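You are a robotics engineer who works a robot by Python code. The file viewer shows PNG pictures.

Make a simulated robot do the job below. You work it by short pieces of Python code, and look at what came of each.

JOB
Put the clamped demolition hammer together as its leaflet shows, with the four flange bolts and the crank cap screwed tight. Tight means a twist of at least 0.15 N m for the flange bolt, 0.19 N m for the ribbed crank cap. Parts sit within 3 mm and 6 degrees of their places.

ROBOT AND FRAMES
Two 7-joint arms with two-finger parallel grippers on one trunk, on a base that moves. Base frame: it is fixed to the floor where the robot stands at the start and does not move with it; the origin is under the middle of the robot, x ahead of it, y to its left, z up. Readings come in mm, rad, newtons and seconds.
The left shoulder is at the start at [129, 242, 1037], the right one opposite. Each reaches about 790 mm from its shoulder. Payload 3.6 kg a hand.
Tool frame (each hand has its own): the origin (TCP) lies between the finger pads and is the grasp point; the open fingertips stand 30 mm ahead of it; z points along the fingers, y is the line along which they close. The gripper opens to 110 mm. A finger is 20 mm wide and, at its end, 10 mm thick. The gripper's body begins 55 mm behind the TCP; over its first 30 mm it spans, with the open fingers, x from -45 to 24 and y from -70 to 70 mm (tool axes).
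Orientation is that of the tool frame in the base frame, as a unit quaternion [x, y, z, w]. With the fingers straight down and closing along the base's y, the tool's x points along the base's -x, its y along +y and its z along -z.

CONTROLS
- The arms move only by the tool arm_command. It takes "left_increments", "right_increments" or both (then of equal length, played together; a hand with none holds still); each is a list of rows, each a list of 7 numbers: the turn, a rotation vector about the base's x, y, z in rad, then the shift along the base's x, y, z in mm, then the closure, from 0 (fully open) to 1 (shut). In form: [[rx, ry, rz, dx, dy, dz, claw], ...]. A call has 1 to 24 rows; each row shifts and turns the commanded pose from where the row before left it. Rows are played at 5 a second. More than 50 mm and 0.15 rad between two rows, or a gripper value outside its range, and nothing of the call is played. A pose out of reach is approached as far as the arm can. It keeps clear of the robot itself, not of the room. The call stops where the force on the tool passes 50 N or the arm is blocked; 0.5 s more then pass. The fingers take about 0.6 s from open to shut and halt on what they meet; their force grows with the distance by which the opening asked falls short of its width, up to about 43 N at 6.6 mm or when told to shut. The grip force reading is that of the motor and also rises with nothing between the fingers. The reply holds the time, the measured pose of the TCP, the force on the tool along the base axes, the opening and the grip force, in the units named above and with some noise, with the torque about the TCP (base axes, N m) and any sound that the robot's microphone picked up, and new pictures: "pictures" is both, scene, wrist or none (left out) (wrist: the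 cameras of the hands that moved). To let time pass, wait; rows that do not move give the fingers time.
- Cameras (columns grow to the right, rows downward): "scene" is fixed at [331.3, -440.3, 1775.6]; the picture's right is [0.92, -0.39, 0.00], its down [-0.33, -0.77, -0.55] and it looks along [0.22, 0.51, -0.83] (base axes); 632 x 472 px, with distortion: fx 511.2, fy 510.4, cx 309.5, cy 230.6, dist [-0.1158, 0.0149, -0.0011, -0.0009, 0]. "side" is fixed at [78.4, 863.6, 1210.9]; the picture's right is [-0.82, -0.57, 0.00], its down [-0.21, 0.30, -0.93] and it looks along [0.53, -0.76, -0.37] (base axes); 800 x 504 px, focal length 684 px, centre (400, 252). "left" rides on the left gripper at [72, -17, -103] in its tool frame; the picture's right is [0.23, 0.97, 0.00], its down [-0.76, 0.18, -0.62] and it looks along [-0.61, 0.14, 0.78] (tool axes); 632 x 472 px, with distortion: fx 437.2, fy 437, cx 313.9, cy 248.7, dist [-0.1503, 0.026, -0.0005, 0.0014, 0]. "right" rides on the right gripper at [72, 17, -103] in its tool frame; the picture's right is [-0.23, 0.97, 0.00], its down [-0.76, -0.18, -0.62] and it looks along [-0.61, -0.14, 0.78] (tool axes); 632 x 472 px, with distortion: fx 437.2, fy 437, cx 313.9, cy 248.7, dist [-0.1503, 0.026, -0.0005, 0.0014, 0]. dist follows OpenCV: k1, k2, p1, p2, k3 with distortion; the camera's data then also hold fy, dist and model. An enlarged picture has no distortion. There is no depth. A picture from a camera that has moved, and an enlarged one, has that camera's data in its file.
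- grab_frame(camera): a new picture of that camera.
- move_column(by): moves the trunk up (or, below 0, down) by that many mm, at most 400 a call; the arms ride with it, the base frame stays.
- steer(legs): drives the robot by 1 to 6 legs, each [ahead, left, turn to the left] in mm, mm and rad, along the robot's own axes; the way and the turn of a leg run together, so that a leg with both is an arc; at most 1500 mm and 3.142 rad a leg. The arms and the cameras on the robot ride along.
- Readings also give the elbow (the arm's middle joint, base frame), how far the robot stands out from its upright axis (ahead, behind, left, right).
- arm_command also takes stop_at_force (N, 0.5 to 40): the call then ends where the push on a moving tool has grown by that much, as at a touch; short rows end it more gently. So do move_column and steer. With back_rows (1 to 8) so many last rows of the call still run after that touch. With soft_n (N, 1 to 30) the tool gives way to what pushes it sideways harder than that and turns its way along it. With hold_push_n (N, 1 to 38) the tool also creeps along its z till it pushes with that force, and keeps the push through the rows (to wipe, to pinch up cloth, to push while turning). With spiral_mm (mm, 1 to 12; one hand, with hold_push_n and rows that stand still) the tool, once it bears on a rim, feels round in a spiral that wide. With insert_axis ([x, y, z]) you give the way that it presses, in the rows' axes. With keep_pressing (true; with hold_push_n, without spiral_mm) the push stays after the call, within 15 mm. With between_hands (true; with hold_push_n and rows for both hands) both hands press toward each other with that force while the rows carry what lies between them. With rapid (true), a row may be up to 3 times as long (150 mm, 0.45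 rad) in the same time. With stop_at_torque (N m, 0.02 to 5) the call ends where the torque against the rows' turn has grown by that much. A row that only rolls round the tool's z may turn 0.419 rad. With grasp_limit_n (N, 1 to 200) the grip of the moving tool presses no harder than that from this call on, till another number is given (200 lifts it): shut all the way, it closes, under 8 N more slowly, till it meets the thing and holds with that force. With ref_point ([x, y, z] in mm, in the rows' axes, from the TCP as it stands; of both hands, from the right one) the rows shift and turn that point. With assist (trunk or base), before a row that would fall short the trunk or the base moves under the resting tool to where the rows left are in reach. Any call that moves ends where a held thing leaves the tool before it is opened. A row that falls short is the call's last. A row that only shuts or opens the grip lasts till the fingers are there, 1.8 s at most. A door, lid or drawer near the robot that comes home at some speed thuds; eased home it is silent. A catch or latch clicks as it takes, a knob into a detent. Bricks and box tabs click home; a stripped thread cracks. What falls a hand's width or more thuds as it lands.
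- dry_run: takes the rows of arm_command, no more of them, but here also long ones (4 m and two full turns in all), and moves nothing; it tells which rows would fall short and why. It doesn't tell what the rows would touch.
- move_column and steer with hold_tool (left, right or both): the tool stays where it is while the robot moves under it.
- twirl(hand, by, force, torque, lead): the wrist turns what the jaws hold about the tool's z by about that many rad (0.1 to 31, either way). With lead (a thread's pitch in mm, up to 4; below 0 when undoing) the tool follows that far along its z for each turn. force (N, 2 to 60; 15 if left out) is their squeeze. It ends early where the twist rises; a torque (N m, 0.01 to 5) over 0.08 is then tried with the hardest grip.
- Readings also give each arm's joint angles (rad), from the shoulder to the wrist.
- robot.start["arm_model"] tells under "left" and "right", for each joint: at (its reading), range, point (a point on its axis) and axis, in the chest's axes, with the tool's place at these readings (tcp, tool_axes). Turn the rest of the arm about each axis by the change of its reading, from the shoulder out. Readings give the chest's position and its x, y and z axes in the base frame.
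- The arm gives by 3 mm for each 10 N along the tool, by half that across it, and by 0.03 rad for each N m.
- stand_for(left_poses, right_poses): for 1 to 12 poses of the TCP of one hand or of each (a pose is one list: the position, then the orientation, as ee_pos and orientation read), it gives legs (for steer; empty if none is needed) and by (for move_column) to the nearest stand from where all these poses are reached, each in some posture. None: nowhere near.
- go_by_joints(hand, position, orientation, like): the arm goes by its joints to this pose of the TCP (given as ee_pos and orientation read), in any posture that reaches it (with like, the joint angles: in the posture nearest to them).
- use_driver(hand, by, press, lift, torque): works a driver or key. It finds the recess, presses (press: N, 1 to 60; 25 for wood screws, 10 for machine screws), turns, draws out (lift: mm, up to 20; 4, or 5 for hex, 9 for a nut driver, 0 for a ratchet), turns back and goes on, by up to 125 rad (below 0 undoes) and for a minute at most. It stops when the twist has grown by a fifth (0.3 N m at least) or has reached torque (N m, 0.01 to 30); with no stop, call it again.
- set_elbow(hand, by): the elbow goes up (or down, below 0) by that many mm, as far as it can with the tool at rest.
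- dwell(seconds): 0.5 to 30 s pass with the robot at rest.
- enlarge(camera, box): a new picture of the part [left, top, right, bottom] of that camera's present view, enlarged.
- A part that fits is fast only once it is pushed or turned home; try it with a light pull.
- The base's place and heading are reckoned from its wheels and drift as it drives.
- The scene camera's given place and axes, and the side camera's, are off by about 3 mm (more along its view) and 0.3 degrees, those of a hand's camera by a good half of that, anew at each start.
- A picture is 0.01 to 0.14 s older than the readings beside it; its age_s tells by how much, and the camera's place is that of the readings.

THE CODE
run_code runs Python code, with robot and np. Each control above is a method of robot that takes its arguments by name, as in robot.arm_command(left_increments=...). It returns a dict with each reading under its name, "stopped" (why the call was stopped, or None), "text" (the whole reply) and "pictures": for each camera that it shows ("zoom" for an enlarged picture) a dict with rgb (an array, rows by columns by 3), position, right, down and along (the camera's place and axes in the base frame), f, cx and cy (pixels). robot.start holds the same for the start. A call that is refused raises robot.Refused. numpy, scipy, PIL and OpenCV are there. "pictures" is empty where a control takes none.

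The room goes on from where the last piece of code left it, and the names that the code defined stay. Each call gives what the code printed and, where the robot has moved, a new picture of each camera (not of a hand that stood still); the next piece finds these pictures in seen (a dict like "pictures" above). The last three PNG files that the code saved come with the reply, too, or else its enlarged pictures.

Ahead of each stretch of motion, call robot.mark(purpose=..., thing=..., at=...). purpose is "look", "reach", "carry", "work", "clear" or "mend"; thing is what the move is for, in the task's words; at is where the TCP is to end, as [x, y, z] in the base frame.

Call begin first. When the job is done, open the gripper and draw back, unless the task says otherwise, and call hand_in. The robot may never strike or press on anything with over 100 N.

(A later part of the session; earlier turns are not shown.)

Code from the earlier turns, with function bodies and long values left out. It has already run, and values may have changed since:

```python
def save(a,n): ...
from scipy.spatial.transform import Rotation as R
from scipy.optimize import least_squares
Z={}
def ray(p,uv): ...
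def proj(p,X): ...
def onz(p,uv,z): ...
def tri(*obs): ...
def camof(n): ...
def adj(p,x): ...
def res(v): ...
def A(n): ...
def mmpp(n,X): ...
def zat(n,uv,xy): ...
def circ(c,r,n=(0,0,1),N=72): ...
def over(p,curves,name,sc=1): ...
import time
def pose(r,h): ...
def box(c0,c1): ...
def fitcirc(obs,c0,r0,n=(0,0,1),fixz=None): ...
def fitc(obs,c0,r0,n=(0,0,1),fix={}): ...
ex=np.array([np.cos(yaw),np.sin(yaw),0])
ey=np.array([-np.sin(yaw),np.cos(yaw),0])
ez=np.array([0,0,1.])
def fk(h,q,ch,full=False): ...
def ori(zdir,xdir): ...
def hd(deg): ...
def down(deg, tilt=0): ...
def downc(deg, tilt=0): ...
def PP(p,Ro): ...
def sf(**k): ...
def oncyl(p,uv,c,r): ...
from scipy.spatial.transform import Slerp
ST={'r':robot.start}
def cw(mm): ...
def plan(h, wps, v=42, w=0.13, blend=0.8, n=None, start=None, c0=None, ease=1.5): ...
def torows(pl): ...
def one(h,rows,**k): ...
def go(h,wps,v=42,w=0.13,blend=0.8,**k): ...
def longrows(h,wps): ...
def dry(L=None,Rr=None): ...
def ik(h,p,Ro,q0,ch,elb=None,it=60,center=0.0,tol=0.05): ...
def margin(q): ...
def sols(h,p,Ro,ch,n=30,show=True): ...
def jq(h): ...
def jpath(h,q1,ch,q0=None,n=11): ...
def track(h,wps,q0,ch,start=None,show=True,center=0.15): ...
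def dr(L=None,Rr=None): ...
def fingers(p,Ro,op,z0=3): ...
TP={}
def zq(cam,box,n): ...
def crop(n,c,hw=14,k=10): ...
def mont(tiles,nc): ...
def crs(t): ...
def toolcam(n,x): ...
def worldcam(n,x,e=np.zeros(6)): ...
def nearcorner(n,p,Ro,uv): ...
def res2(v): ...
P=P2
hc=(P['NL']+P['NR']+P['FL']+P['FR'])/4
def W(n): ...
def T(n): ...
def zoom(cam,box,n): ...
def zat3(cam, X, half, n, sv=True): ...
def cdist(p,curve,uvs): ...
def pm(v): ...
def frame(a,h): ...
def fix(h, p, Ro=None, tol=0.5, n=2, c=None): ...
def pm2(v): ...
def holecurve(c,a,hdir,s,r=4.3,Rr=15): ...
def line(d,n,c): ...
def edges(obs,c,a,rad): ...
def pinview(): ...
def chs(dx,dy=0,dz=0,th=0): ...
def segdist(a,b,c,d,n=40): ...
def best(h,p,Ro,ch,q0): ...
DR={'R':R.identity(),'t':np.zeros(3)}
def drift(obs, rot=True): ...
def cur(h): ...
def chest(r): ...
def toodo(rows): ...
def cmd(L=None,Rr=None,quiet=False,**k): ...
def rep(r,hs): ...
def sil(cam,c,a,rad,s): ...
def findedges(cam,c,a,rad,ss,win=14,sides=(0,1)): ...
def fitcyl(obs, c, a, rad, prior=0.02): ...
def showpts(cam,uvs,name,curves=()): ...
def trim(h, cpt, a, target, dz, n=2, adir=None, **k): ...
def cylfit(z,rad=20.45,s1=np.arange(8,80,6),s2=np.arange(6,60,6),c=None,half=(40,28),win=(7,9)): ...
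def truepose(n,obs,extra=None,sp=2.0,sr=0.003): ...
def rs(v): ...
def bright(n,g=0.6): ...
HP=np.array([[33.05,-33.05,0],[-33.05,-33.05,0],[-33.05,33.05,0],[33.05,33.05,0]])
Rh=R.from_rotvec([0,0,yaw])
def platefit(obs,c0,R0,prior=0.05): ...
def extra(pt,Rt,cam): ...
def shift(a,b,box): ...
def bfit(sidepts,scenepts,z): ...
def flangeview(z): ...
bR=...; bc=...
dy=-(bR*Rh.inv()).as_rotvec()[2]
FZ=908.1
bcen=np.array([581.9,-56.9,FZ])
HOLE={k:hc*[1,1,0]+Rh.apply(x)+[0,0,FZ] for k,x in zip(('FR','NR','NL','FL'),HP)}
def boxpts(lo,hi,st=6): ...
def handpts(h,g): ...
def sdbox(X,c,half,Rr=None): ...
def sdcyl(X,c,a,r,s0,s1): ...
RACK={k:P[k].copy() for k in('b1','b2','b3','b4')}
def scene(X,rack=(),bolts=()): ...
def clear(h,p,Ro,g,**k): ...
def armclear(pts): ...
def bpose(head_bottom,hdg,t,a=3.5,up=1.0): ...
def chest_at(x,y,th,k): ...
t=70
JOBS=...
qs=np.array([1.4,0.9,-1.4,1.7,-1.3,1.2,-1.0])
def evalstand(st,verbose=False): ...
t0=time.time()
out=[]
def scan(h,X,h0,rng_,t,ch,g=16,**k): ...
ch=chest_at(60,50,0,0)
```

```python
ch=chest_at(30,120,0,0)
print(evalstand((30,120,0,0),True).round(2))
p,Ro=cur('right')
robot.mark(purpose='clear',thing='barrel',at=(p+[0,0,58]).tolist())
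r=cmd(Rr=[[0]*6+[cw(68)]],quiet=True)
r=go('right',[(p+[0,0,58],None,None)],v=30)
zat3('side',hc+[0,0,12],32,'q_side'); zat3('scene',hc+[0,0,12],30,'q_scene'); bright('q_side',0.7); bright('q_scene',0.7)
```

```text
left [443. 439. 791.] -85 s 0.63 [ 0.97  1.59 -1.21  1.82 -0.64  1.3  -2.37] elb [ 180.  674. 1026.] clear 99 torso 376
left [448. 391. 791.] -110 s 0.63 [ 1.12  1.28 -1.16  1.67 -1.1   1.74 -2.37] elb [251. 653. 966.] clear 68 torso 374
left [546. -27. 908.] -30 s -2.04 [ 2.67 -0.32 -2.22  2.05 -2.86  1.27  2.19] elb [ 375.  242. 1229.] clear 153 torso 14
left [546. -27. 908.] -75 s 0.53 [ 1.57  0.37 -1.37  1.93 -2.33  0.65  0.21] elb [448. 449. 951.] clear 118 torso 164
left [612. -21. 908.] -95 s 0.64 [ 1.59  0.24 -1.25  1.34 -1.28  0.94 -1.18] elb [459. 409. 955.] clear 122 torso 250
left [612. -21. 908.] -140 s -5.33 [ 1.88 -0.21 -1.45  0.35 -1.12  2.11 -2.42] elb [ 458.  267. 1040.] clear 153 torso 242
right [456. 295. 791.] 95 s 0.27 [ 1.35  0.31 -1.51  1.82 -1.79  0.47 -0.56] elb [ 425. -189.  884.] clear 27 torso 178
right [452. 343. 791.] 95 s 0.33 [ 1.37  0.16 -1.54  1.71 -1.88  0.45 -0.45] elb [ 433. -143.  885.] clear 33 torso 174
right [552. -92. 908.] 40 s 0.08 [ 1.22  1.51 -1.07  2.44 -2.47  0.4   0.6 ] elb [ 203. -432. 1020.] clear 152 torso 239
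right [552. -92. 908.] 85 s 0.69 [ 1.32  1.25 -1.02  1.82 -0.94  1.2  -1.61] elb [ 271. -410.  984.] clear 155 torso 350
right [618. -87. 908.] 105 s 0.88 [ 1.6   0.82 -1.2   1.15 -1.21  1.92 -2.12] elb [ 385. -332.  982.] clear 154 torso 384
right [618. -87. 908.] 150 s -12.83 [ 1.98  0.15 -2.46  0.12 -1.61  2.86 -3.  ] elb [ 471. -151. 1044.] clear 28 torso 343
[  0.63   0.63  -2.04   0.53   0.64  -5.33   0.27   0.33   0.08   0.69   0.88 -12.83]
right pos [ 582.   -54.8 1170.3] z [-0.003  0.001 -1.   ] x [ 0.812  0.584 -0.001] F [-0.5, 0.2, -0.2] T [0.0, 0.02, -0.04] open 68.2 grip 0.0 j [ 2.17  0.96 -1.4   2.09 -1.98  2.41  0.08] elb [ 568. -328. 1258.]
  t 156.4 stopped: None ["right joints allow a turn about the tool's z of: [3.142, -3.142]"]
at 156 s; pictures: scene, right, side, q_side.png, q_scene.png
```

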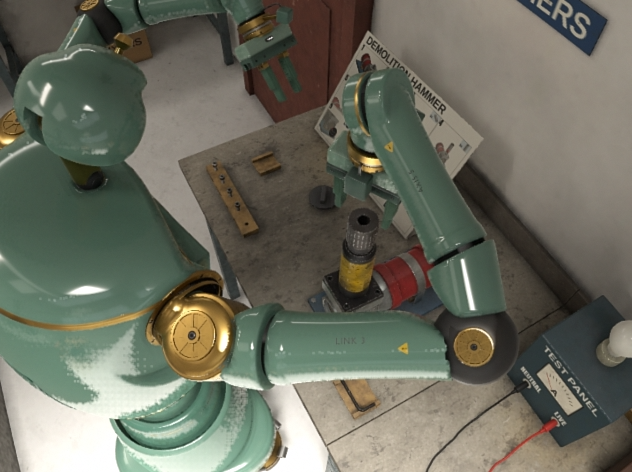

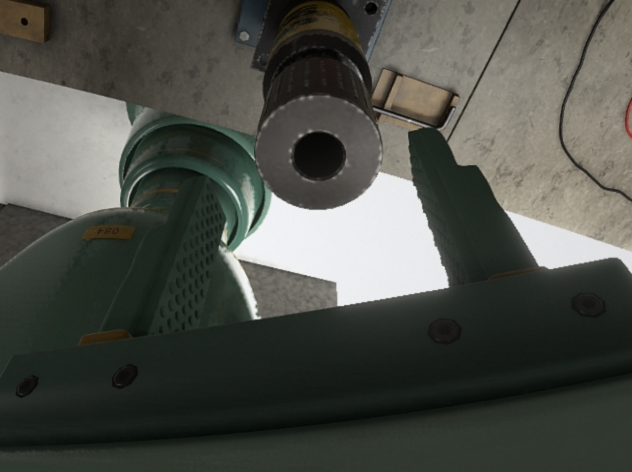

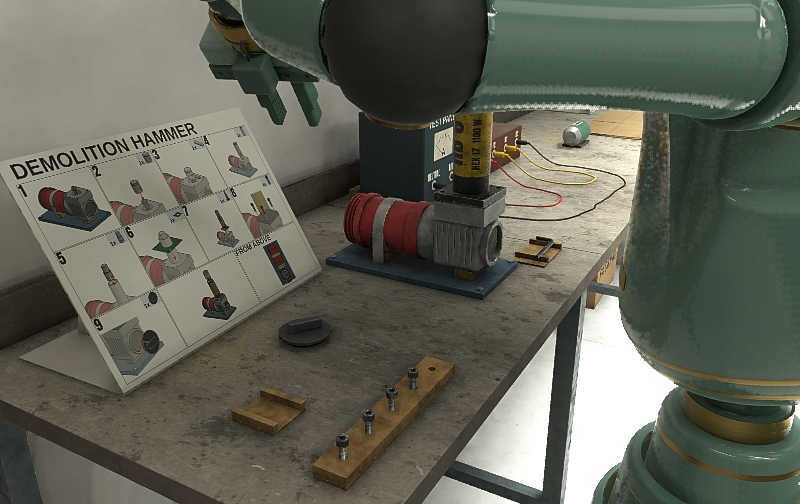

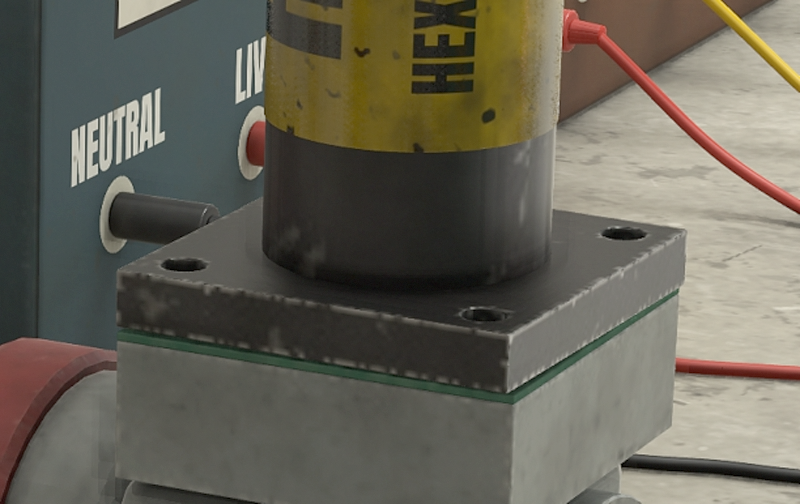

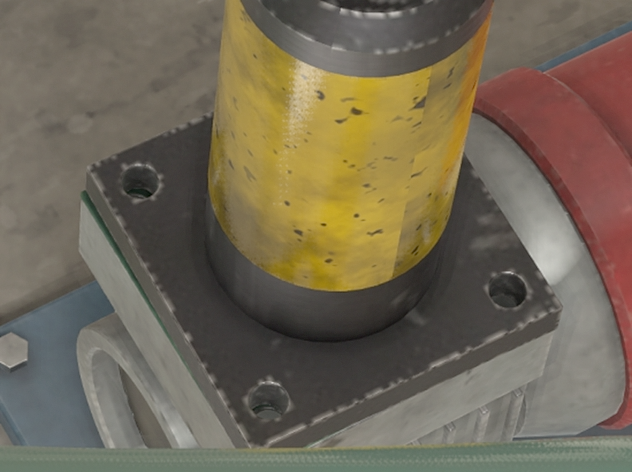

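```python
bc,bR=bfit({'FL':(184,264.5),'NL':(484,314),'NR':(624,233),'cFL':(117,270),'cNL':(508,335),'cNR':(687,229)},{'NL':(141,182),'NR':(268,400),'FR':(507.5,289.5),'cNL':(87,166),'cFR':(562,307)},908)
print(bc-hc)
Z['a_side']=Z['q_side']; Z['a_scene']=Z['q_scene']
ST['r']=robot.dwell(seconds=2); print(ST['r']['t'])
zat3('side',hc+[0,0,12],32,'q_side',sv=False); zat3('scene',hc+[0,0,12],30,'q_scene',sv=False)
print(shift('a_side','q_side',(440,280,560,380)),shift('a_side','q_side',(110,240,230,320)),shift('a_scene','q_scene',(90,140,190,230)))
zat3('side',P['cNL']+[0,0,6],14,'z_side'); bright('z_side'); zat3('scene',HOLE['NL'],9,'z1_scene'); bright('z1_scene'); zat3('scene',HOLE['FR'],9,'z2_scene'); bright('z2_scene')
```

```text
res [-0.3  0.4  0.1  0.6 -0.2  0.2  0.3 -0.3  0.4  0.1  0.4 -0.4 -1.1 -1.   0.2  0.6  0.5  0.7 -0.3 -0.8  1.4 -0.3] turn [-0.15  0.03 -1.93]
centre [ -0.028  -1.25  908.553]
[ 0.308 -1.028 14.002]
158.4
((0.02336134437753401, 0.03689585924444572), 0.954820420106252) ((0.03957365344258079, -0.043868797320300246), 0.9594516048828761) ((0.13027332557274462, 0.005699722962255294), 0.9076881243387858)
at 158 s; pictures: scene, side, z_side.png, z1_scene.png, z2_scene.png
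```

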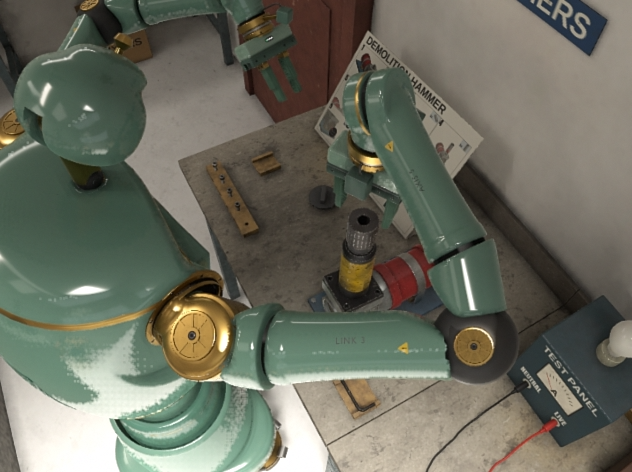

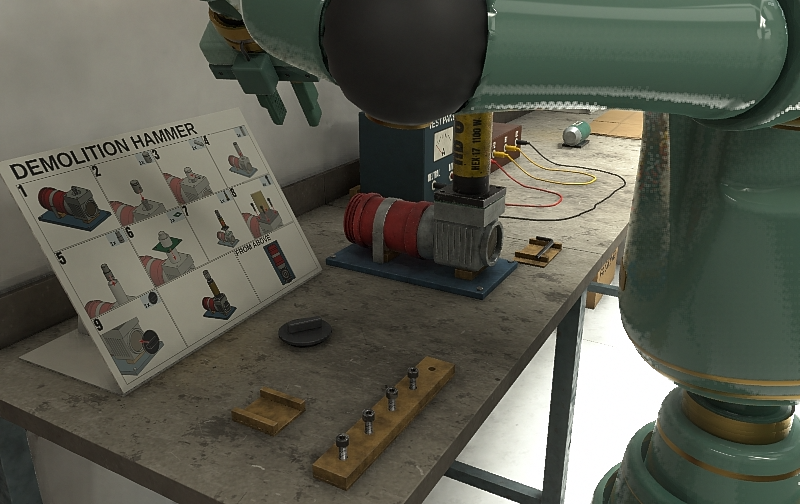

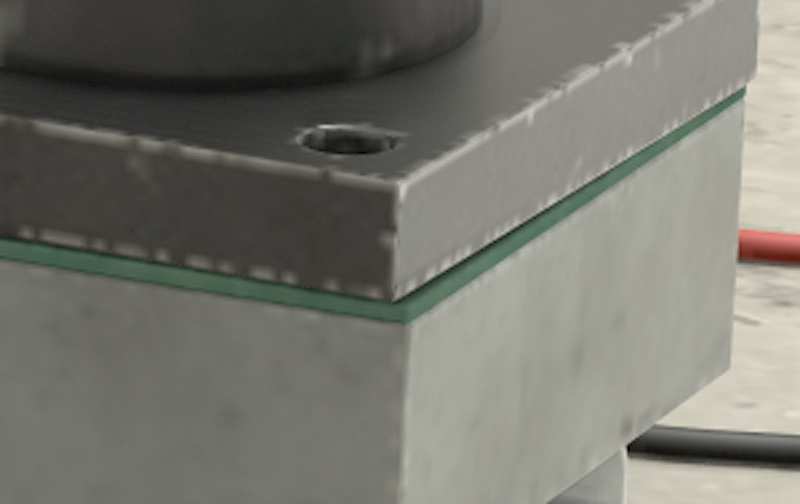

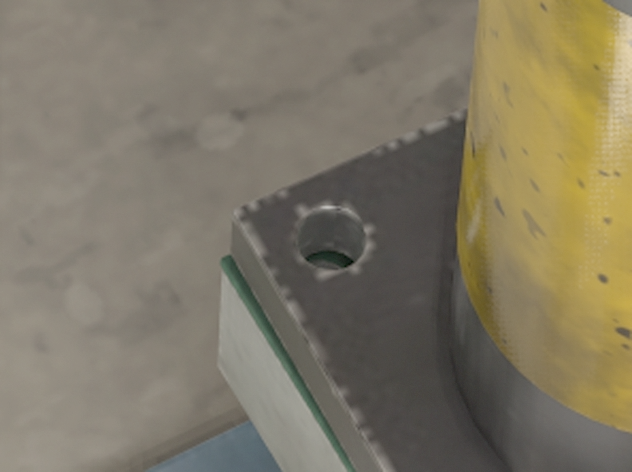

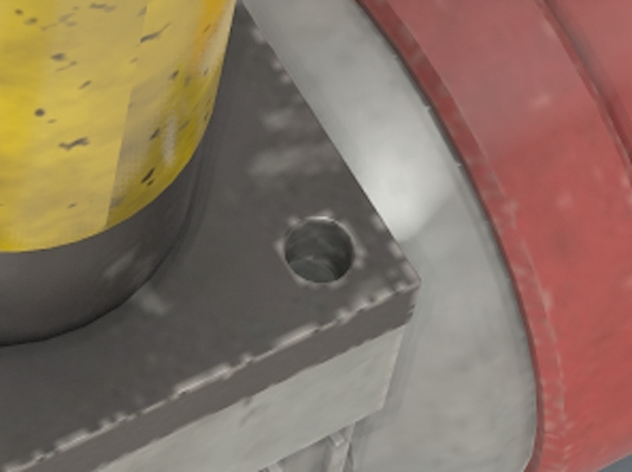

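```python
def sqpose(t,hdg=5.08,xt=13,z0=884):
    Ro=downc(hdg,t); return np.array([hc[0],hc[1],z0])+xt*hd(hdg)-Ro.apply([-10,0,30]),Ro
qr=jq('right')
for st in[(30,120,0,0),(0,120,0,0),(10,100,0,0)]:
    ch=chest_at(*st); print(st)
    for t in(55,60):
        p,Ro=sqpose(t,xt=13 if t==60 else 9)
        q,err,pts=ik('right',p,Ro,[2.2,1.0,-1.6,2.1,-2.1,1.6,0.8],ch,center=0.3,it=60); print('  ',t,q.round(2),'err %.0f m %.2f'%(err,margin(q)),pts[3].round(),pts[5].round(),clear('right',p,Ro,100))
    print('  ',evalstand(st).round(2))
```

```text
(30, 120, 0, 0)
   55 [ 2.4   0.81 -2.21  2.44 -2.86  1.43  1.43] err 44 m 0.00 [ 370. -332. 1136.] [ 416.  -71. 1019.] fingers: barrel 20.4, housing 7.0; body barrel -4
   60 [ 2.55  0.67 -2.44  2.47 -2.86  1.41  1.71] err 100 m 0.00 [ 374. -300. 1178.] [ 405.  -70. 1005.] fingers: barrel 20.4, housing 7.0; body barrel 6
   [  0.61   0.73   0.06   0.63   0.61  -4.52   0.23   0.27   0.1    0.66   0.97 -14.58]
(0, 120, 0, 0)
   55 [ 2.32  0.82 -2.13  2.32 -2.86  1.38  1.36] err 29 m 0.00 [ 345. -332. 1121.] [ 417.  -71. 1019.] fingers: barrel 20.4, housing 7.0; body barrel -4
   60 [ 2.46  0.71 -2.35  2.36 -2.86  1.35  1.61] err 83 m 0.00 [ 349. -311. 1155.] [ 407.  -70. 1005.] fingers: barrel 20.4, housing 7.0; body barrel 6
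   [ 0.69  0.77  0.07  0.72  0.54 -6.57  0.36  0.44  0.2   0.79  0.85 -9.95]
(10, 100, 0, 0)
   55 [ 2.39  0.71 -2.2   2.35 -2.86  1.4   1.47] err 28 m 0.00 [ 368. -328. 1144.] [ 417.  -71. 1019.] fingers: barrel 20.4, housing 7.0; body barrel -4
   60 [ 2.53  0.57 -2.42  2.38 -2.86  1.37  1.76] err 79 m 0.00 [ 370. -294. 1184.] [ 407.  -71. 1004.] fingers: barrel 20.4, housing 7.0; body barrel 6
   [ 0.72  0.7   0.04  0.66  0.62 -5.52  0.3   0.38  0.15  0.71  0.96 -8.83]
at 158 s; pictures: none, as the robot has not moved
```

```python
zq('right',[240,80,400,220],'z_right'); bright('z_right')
f=fitc([(W('z_right'),[tuple(proj(W('z_right'),onz(W('raw_right') if False else W('z_right'),uv,1124))) for uv in[(316,236)]])],[582,-57,1124],25,fix={2:1124,3:25}) if False else None
Z['raw_right']=seen['right'] if 'right' in seen else robot.grab_frame(camera='right')['pictures']['right']; TP['raw_right']=('right',*cur('right'))
print(onz(W('raw_right'),(319.5,155),1124.5),cur('right')[0])
```

```text
[ 584.093  -56.68  1124.5  ] [ 583.245  -53.853 1172.1  ]
at 158 s; pictures: z_right.png
```

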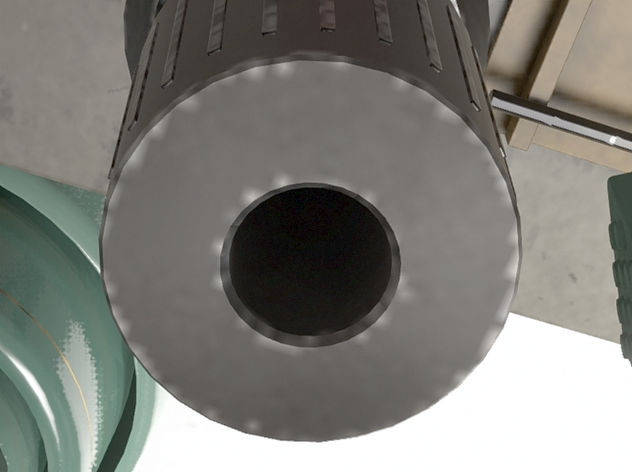

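```python
f=fitc([(W('z_right'),[(220,262),(401,264),(311,183),(311,347),(247,206),(375,206),(247,323),(375,323)])],[583,-57,1124.9],10.5,fix={2:1124.9}); print(f)
Rb3=down(36.9-180); pb=np.array([f[0][0],f[0][1],1112])
robot.mark(purpose='mend',thing='barrel',at=pb.tolist())
r=go('right',[(pb,Rb3,cw(62))],v=25,quiet=True)
r=cmd(Rr=[[0]*6+[1.0]])
r=cmd(Rr=[[0,0,0,0,0,4,1.0],[0,0,np.radians(0.9),-0.1,0.5,3.5,1.0],[0,0,np.radians(1.0),-0.1,0.5,0,1.0]])
flangeview(909.5)
```

```text
(array([ 582.987,  -56.727, 1124.9  ,   10.518]), np.float64(0.4010283887160519))
right pos [ 580.4  -58.1 1110.4] z [ 0.005  0.004 -1.   ] x [0.8   0.601 0.006] F [-1.6, 2.2, 0.8] T [-0.26, -0.15, 0.14] open 47.7 grip 42.8 j [ 2.02  1.02 -1.4   2.22 -2.01  2.26  0.18] elb [ 568. -339. 1223.]
  t 160.8 stopped: None ["right joints allow a turn about the tool's z of: [3.142, -3.142]"]
right pos [ 583.1  -57.5 1112.5] z [ 0.001 -0.002 -1.   ] x [ 0.779  0.628 -0.001] F [-0.3, -0.5, -20.7] T [-0.03, 0.09, -0.04] open 47.6 grip 43.0 j [ 2.03  1.02 -1.4   2.21 -2.01  2.27  0.14] elb [ 568. -338. 1229.]
  t 162.0 stopped: None ["right joints allow a turn about the tool's z of: [3.142, -3.142]"]
at 162 s; pictures: scene, right, side, q_side.png, q_scene.png
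```

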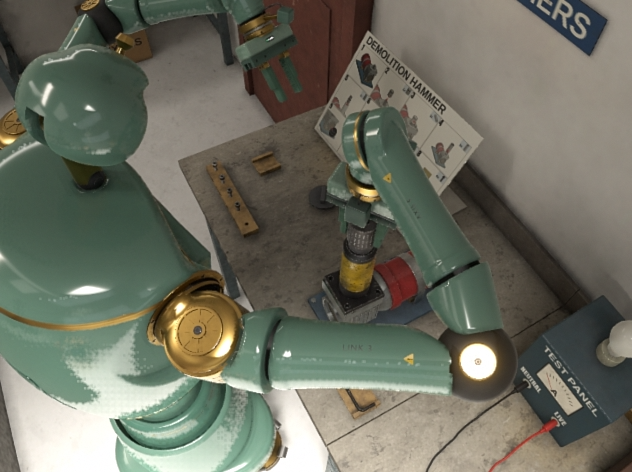

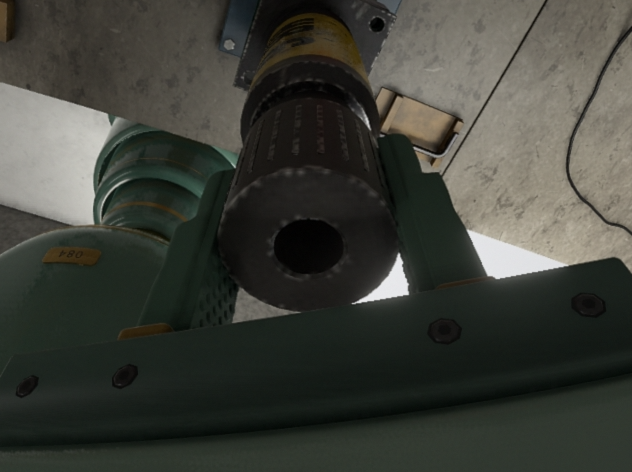

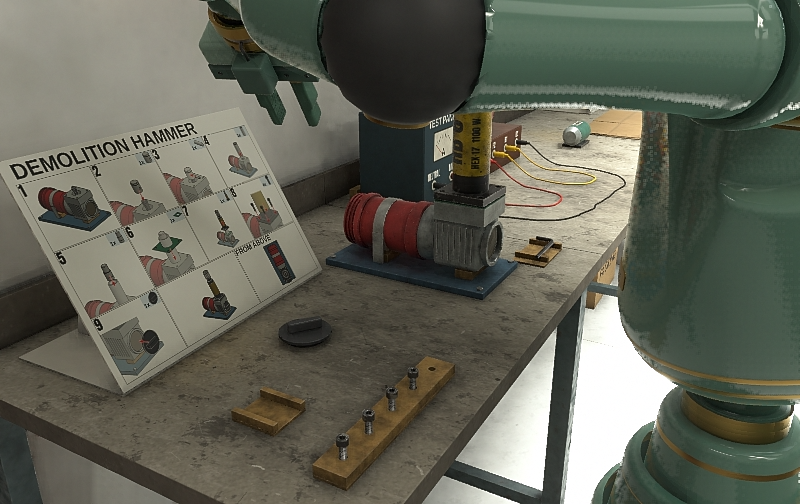

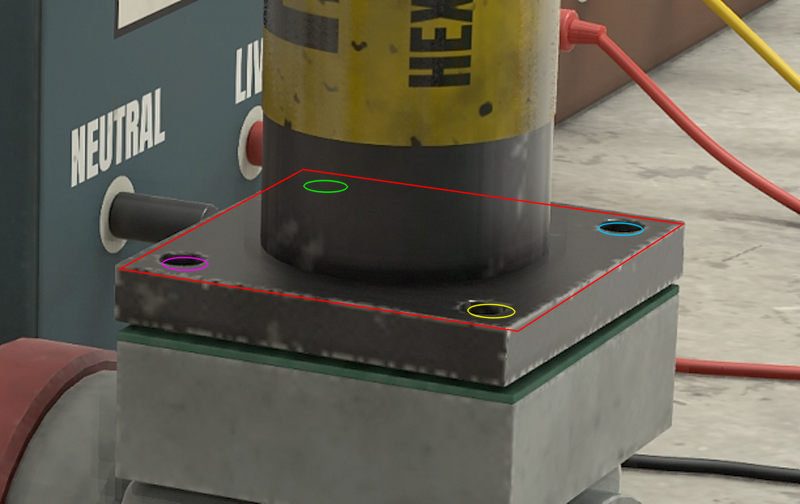

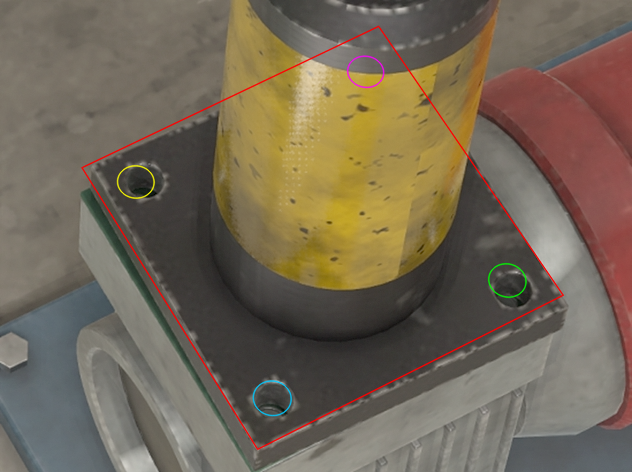

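```python
bc,bR=bfit({'FL':(181,260.5),'NL':(483,308),'NR':(622,226.5),'cFL':(115,267),'cNL':(506,330),'cNR':(684,222)},{'NL':(144,181.5),'NR':(273,400),'FR':(513,288.5),'cNL':(90,167),'cNR':(258,452),'cFR':(567,305)},910)
dy=-(bR*Rh.inv()).as_rotvec()[2]; print(np.degrees(dy),bc-hc)
d=(hc-bc)*[1,1,0]*0.8
r=cmd(Rr=[[0,0,float(dy),float(d[0]),float(d[1]),0,1.0],[0]*6+[1.0]])
flangeview(909.6)
```

```text
res [ 0.9  0.6 -0.1  1.4 -0.8  0.5  0.7 -0.7  1.5 -0.3  0.6  0.   0.  -0.4  0.8 -0.   0.   0.4  0.7 -1.5 -0.4 -1.6  1.5  0.1] turn [-0.36  0.19 -1.66]
centre [  0.849  -1.875 909.311]
1.6605624702594644 [ 1.185 -1.652 14.76 ]
right pos [ 581.5  -56.5 1112.5] z [ 0.  0. -1.] x [0.761 0.648 0.   ] F [-0.1, -0.5, -16.5] T [-0.17, -0.05, 0.05] open 46.9 grip 40.3 j [ 2.03  1.01 -1.41  2.22 -2.01  2.26  0.12] elb [ 568. -334. 1225.]
  t 162.8 stopped: None ["right joints allow a turn about the tool's z of: [3.142, -3.142]"]
at 163 s; pictures: scene, side, q_side.png, q_scene.png
```

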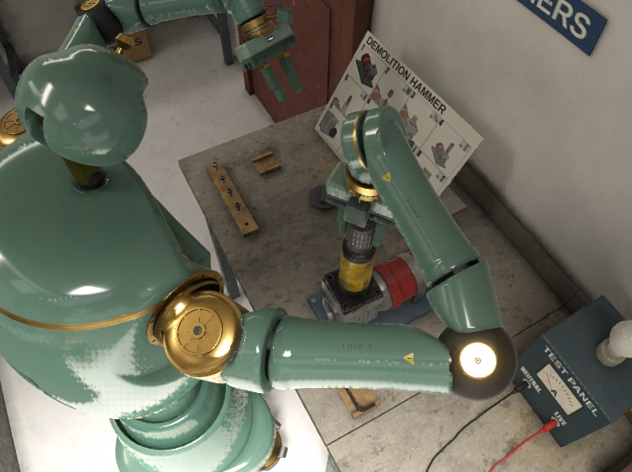

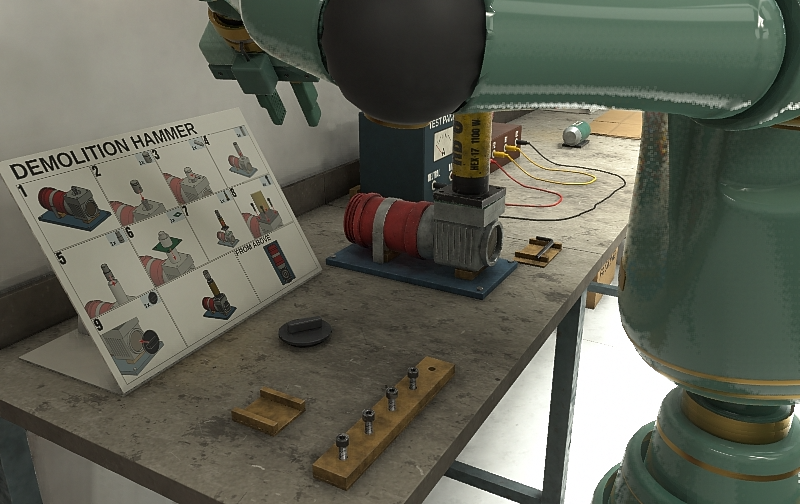

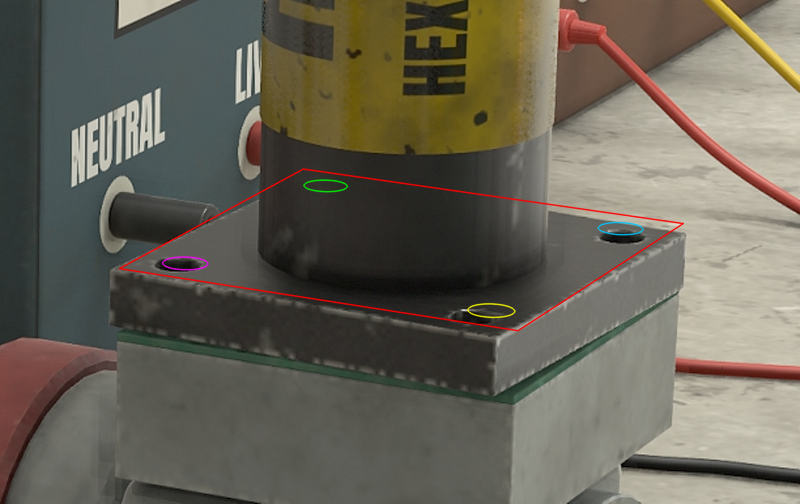

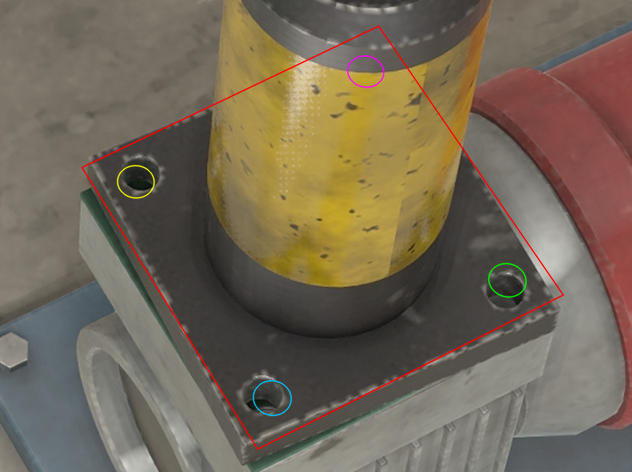

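```python
p,Ro=cur('right'); x_=Ro.apply([1,0,0]); dy=np.radians(50.08)-np.arctan2(x_[1],x_[0])
r=cmd(Rr=[[0,0,float(dy)/3,0,0,1.0,1.0]]*3+[[0]*6+[1.0]]*3)
flangeview(909.3)
```

```text
right pos [ 581.4  -56.5 1116.3] z [ 0.  0. -1.] x [0.644 0.765 0.   ] F [-0.1, -0.4, -20.1] T [0.0, 0.02, -0.02] open 45.4 grip 42.2 j [ 2.05  1.01 -1.42  2.21 -1.99  2.26 -0.05] elb [ 572. -336. 1230.]
  t 164.0 stopped: None ["right joints allow a turn about the tool's z of: [3.316, -2.967]"]
at 164 s; pictures: scene, right, side, q_side.png, q_scene.png
```

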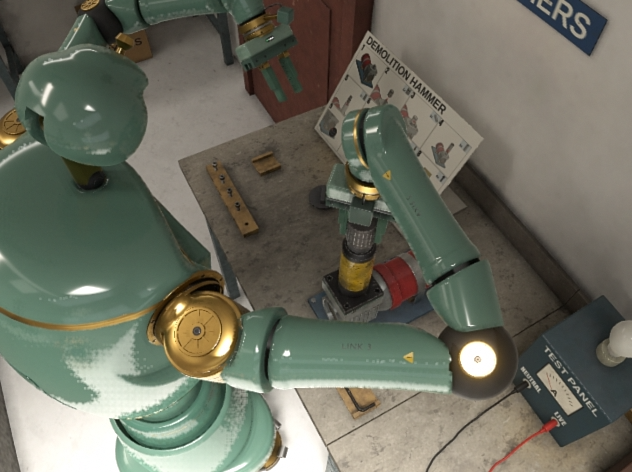

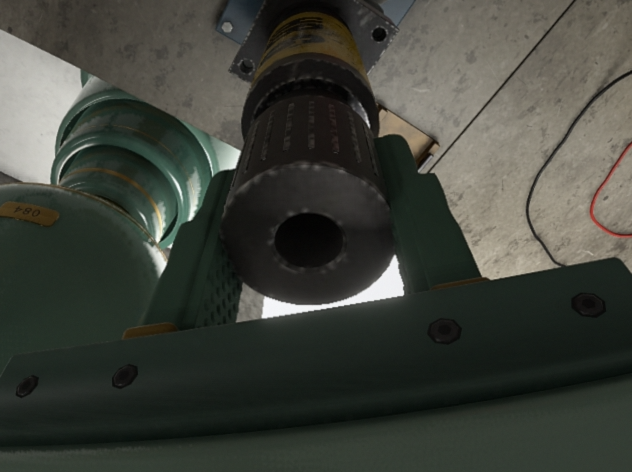

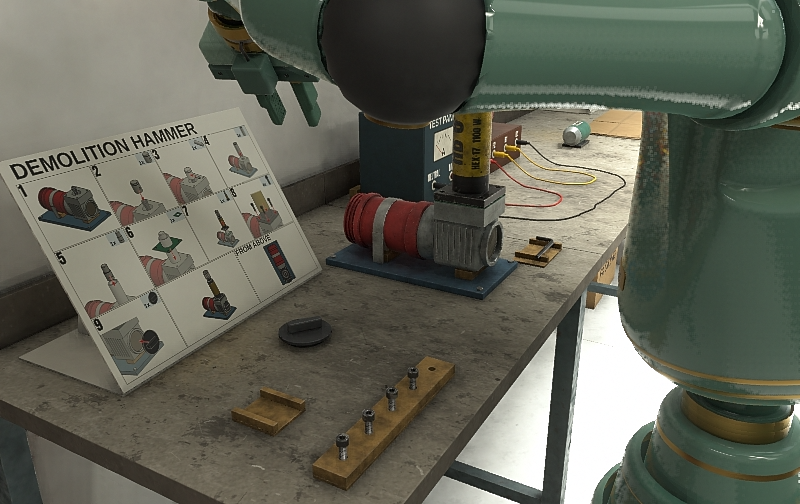

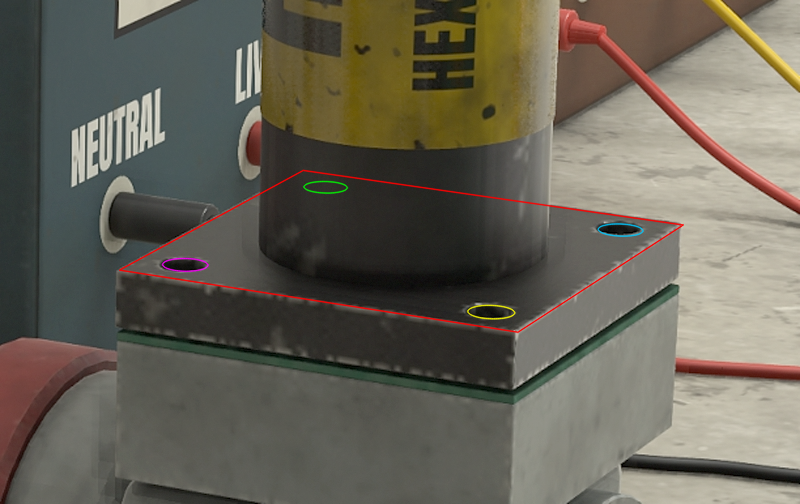

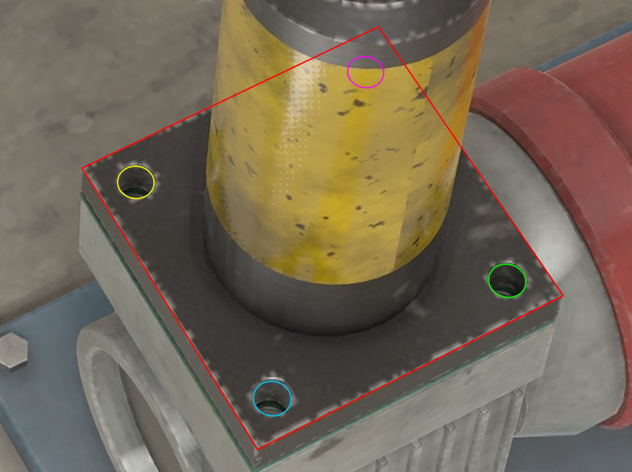

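```python
r=cmd(Rr=[[0,0,0.001,-0.25,-0.15,-2.2,1.0],[0,0,0,0,0,-2.5,1.0],[0,0,0,0,0,-2.5,1.0],[0]*6+[1.0],[0]*6+[cw(66)]])
flangeview(908.4)
```

```text
right pos [ 580.5  -56.7 1114.5] z [ 0.001  0.003 -1.   ] x [0.644 0.765 0.003] F [-0.1, 1.0, 0.8] T [0.0, 0.0, -0.02] open 66.2 grip 0.1 j [ 2.05  1.02 -1.42  2.21 -1.99  2.25 -0.04] elb [ 568. -336. 1228.]
  t 165.5 stopped: None ["right joints allow a turn about the tool's z of: [3.316, -2.967]"]
at 165 s; pictures: scene, right, side, q_side.png, q_scene.png
```

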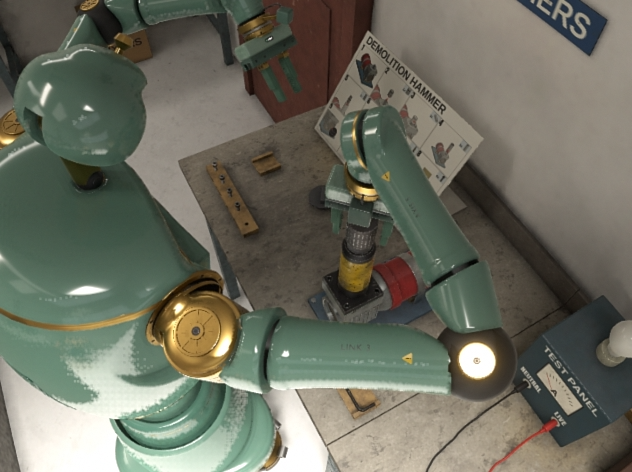

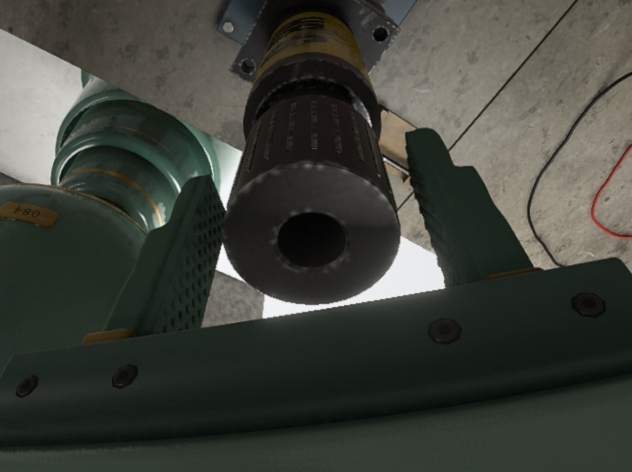

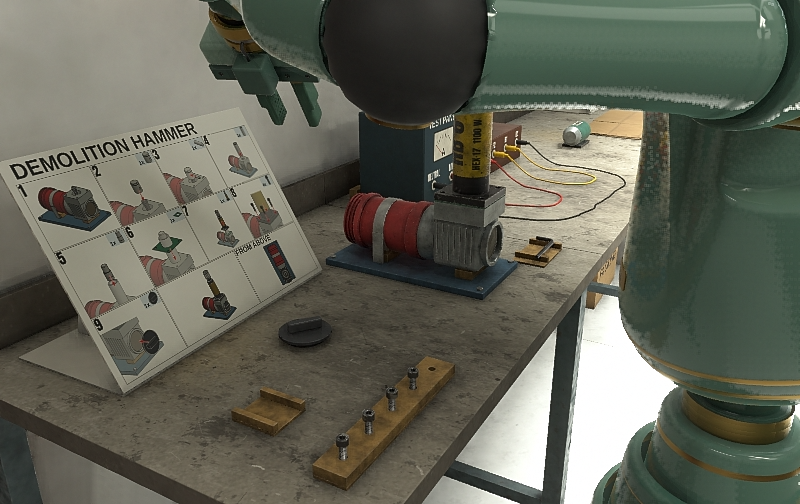

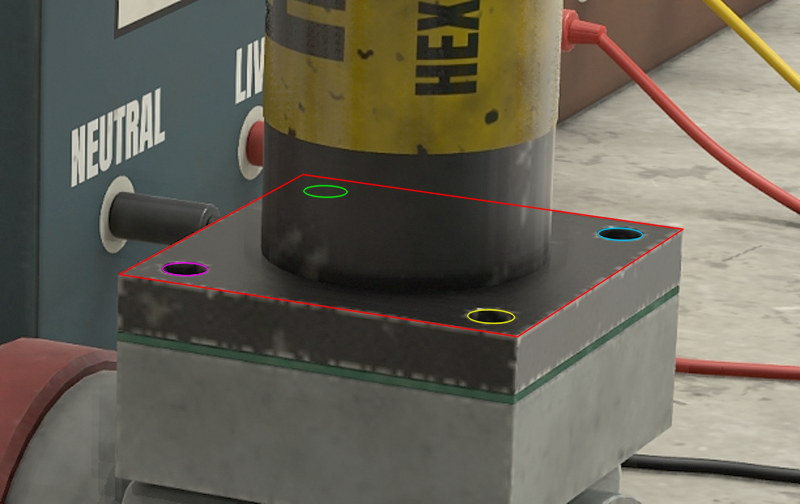

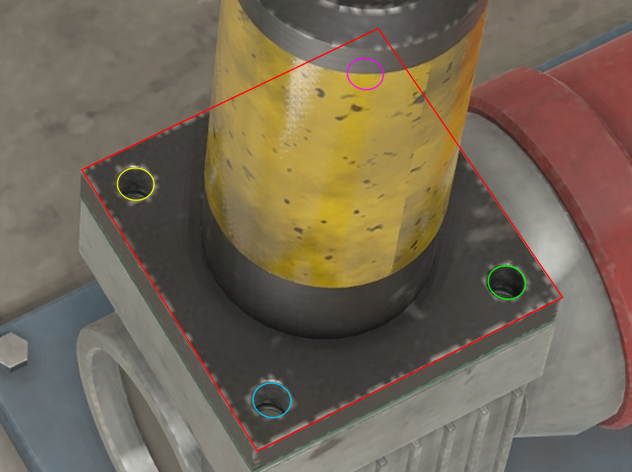

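```python
p,Ro=cur('right')
robot.mark(purpose='clear',thing='barrel',at=(p+[0,0,62]).tolist())
r=go('right',[(p+[0,0,62],None,None)],v=32,quiet=True)
def base():
    x,y,th=ST['r']['robot x, y, heading']; v=DR['R'].apply([x,y,0])+DR['t']; return v[0],v[1],th+DR['R'].as_rotvec()[2]
def drive(x,y,th):
    x0,y0,t0=base(); dt=th-t0; d=R.from_rotvec([0,0,-(t0+dt/2)]).apply([x-x0,y-y0,0])/np.sinc(dt/2/np.pi)
    r=robot.steer(legs=[[float(d[0]),float(d[1]),float(dt)]]); ST['r']=r; print(base(),r['stopped']); return r
robot.mark(purpose='reach',thing='flange bolt',at=[443,460,805])
r=drive(20,120,0.0); rep(r,['left','right'])
if not r['stopped']:
    r=robot.move_column(by=-130); ST['r']=r; rep(r,['left','right']); print(r['chest position'],r['chest axes'])
```

```text
(np.float64(21.782126776625724), np.float64(116.43120567344438), np.float64(-0.0009551559034053289)) None
left pos [ 549.   225.4 1095.5] z [-0.021 -0.647 -0.763] x [-0.023 -0.762  0.647] F [-0.4, 0.1, -0.3] T [-0.02, 0.03, 0.05] open 30.7 grip 0.0 j [ 1.79  0.74 -1.42  1.6  -1.47  1.47 -1.19] elb [ 346.  543. 1183.]
right pos [ 391.8 -119.4 1177.8] z [ 0.001  0.002 -1.   ] x [0.881 0.473 0.002] F [-0.1, -0.6, -0.8] T [0.0, -0.01, 0.03] open 66.2 grip 0.1 j [ 2.21  0.96 -1.42  2.09 -1.96  2.41 -0.17] elb [ 278. -370. 1262.]
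  t 168.4 stopped: None []
left pos [550.8 226.4 968.6] z [-0.019 -0.646 -0.763] x [-0.025 -0.763  0.646] F [0.7, -0.4, 0.3] T [-0.07, 0.02, 0.02] open 30.7 grip 0.0 j [ 1.76  0.81 -1.17  1.84 -1.64  1.54 -1.03] elb [ 375.  567. 1021.]
right pos [ 392.4 -119.4 1048.4] z [ 0.006  0.001 -1.   ] x [0.881 0.473 0.006] F [-0.2, -0.2, 0.1] T [0.01, -0.02, 0.01] open 66.2 grip 0.0 j [ 2.31  1.02 -1.26  2.25 -1.9   2.48 -0.07] elb [ 318. -378. 1123.]
  t 170.6 stopped: None []
[128.0, 112.3, 1042.7] [[0.9524, 0.0065, -0.3047], [-0.0068, 1.0, 0.0001], [0.3047, 0.002, 0.9524]]
at 171 s; pictures: scene, right, left, side
```

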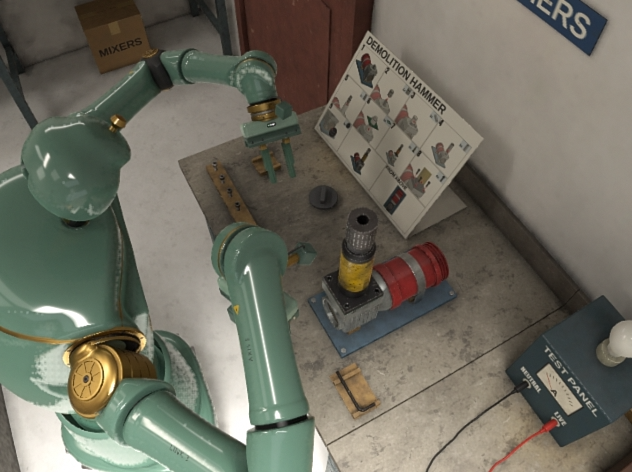

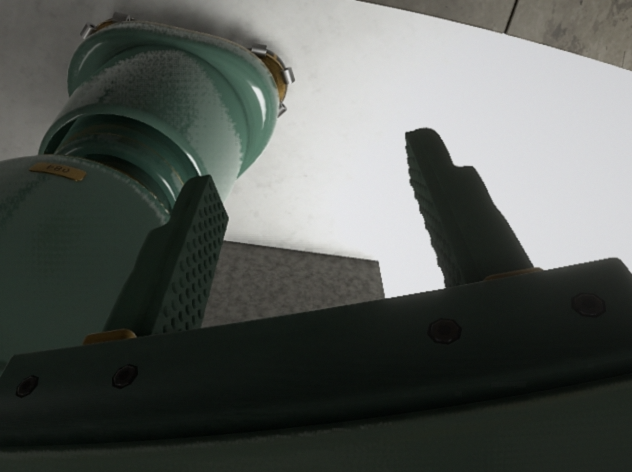

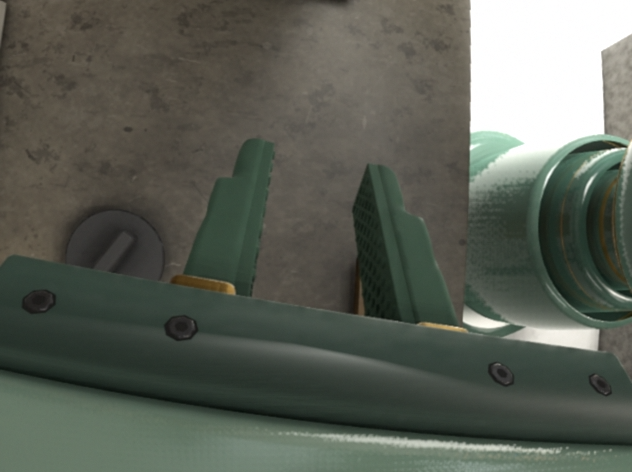

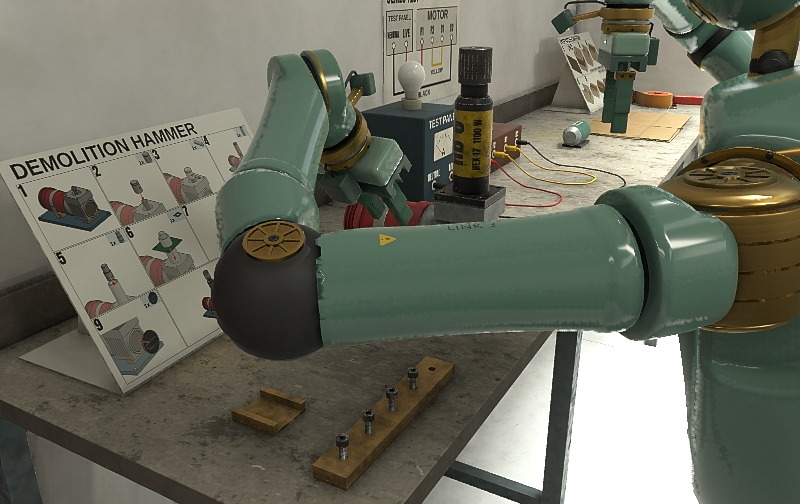

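```python
p,Ro=cur('left'); pr,Rr_=cur('right')
zat3('scene',p+Ro.apply([0,0,15]),20,'t_scene'); over(W('t_scene'),fingers(p,Ro,30.7),'t_scene')
zat3('side',pr+Rr_.apply([0,0,15]),25,'t_side'); over(W('t_side'),fingers(pr,Rr_,66.2),'t_side')
zat3('side',p+Ro.apply([0,0,15]),28,'t2_side'); over(W('t2_side'),fingers(p,Ro,30.7),'t2_side')
```

```text
at 171 s; pictures: t_scene.png, t_side.png, t2_side.png
```

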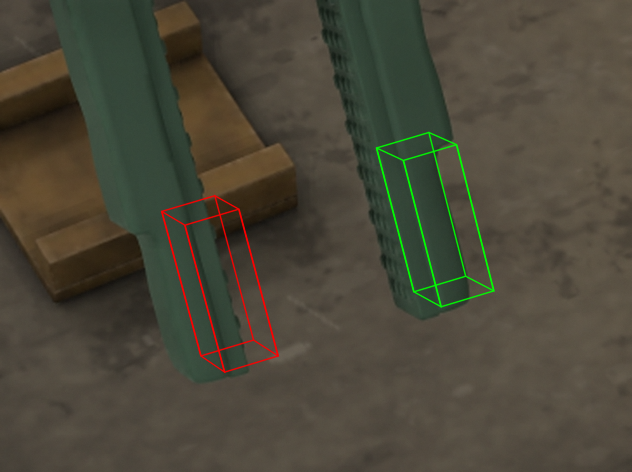

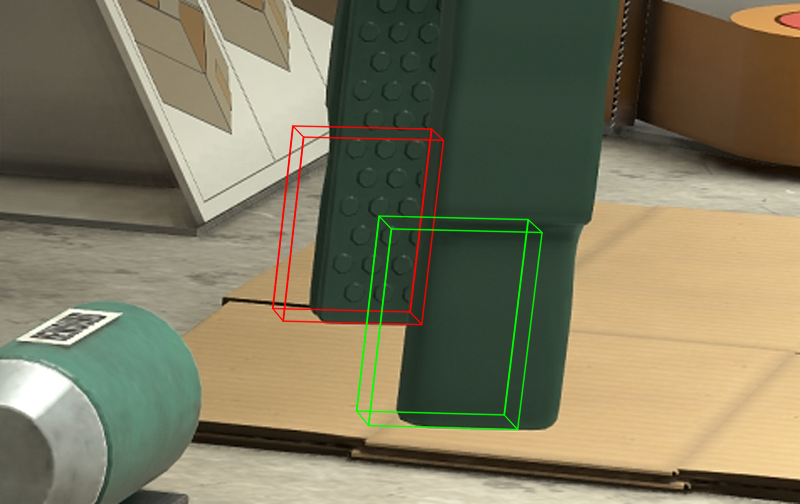

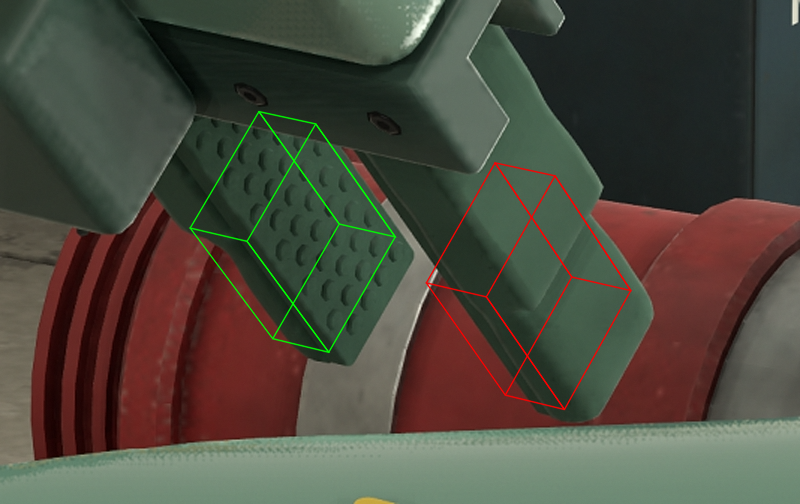

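```python
def fixdrift(items):
    # items: (picture, world point as read, pixel shift seen)
    def rs(v):
        Rz=R.from_rotvec([0,0,v[2]]); c=np.array([500,50,0.])
        return np.r_[np.concatenate([(proj(W(n),Rz.apply(X-c)+c+[v[0],v[1],v[3]])-proj(W(n),X)-d)/3 for n,X,d in items]),v[2]/0.005,v[3]/0.7]
    s=least_squares(rs,np.zeros(4),x_scale=[1,1,.003,1]); v=s.x; print(v,s.fun.round(1))
    Rz=R.from_rotvec([0,0,v[2]]); c=np.array([500,50,0.]); t=c+[v[0],v[1],0]-Rz.apply(c)
    DR['R']=Rz*DR['R']; DR['t']=Rz.apply(DR['t'])+t
fixdrift([('t_scene',p+Ro.apply([0,0,30]),(-25,14)),('t2_side',p+Ro.apply([0,0,30]),(22,16)),('t_side',pr+Rr_.apply([0,0,30]),(41,3))])
TB=75
pk,Rk=bpose(RACK['b4']-[0,0,8],-88,TB,a=3.0,up=-1.0)
p,Ro=cur('left')
w=[(pk+[25,-20,75],Slerp([0,1],R.concatenate([Ro,Rk]))(0.85),cw(28)),(pk+[0,12,28],Rk,None),(pk+[0,8,14],None,None,0.4)]
o=track('left',w+[(pk,None,None)],jq('left'),chest(ST['r'])); print(min(armclear(x[2]) for x in o),clear('left',pk,Rk,28,rack=['b3','b2']))
pi_,Ri=bpose(HOLE['FL']+[0,0,32],-103,TB,a=3.0,up=-1.0)
t_=dr(L=w+[(pk,None),(pk+[0,0,40],None),(pi_+[0,60,10],Ri),(pi_,None),(pi_-[0,0,30],None)]); print(t_)
robot.mark(purpose='reach',thing='flange bolt',at=pk.tolist())
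r=go('left',w); print(pk+[0,8,14])
zq('left',[200,60,440,260],'q_left'); bright('q_left',0.7); zat3('scene',RACK['b4'],16,'q_scene'); zat3('side',RACK['b4'],45,'q_side')
```

```text
[-5.3    0.398 -0.004 -0.558] [ 0.1 -1.6  1.6 -1.9 -0.7  2.1 -0.8 -0.8]
n 11 err 0.0 margin 0.55 maxstep 0.26 end [ 0.874  1.49  -1.09   1.673 -0.683  1.472 -2.456] elb [ 186.  667. 1001.]
89.34201455485254 fingers: barrel 482.6, rack 15.3; body table 19
every row is in reach
left pos [443.3 469.7 819.3] z [ 0.029 -0.965 -0.26 ] x [ 0.015 -0.26   0.966] F [-0.3, 0.1, -0.6] T [-0.02, 0.0, 0.0] open 27.8 grip 0.1 j [ 0.91  1.52 -1.1   1.68 -0.69  1.5  -2.45] elb [ 179.  665. 1007.]
  t 173.0 stopped: None ["left joints allow a turn about the tool's z of: [0.524, -5.411]"]
[442.317 470.362 821.769]
at 173 s; pictures: scene, left, side, q_left.png, q_scene.png, q_side.png
```

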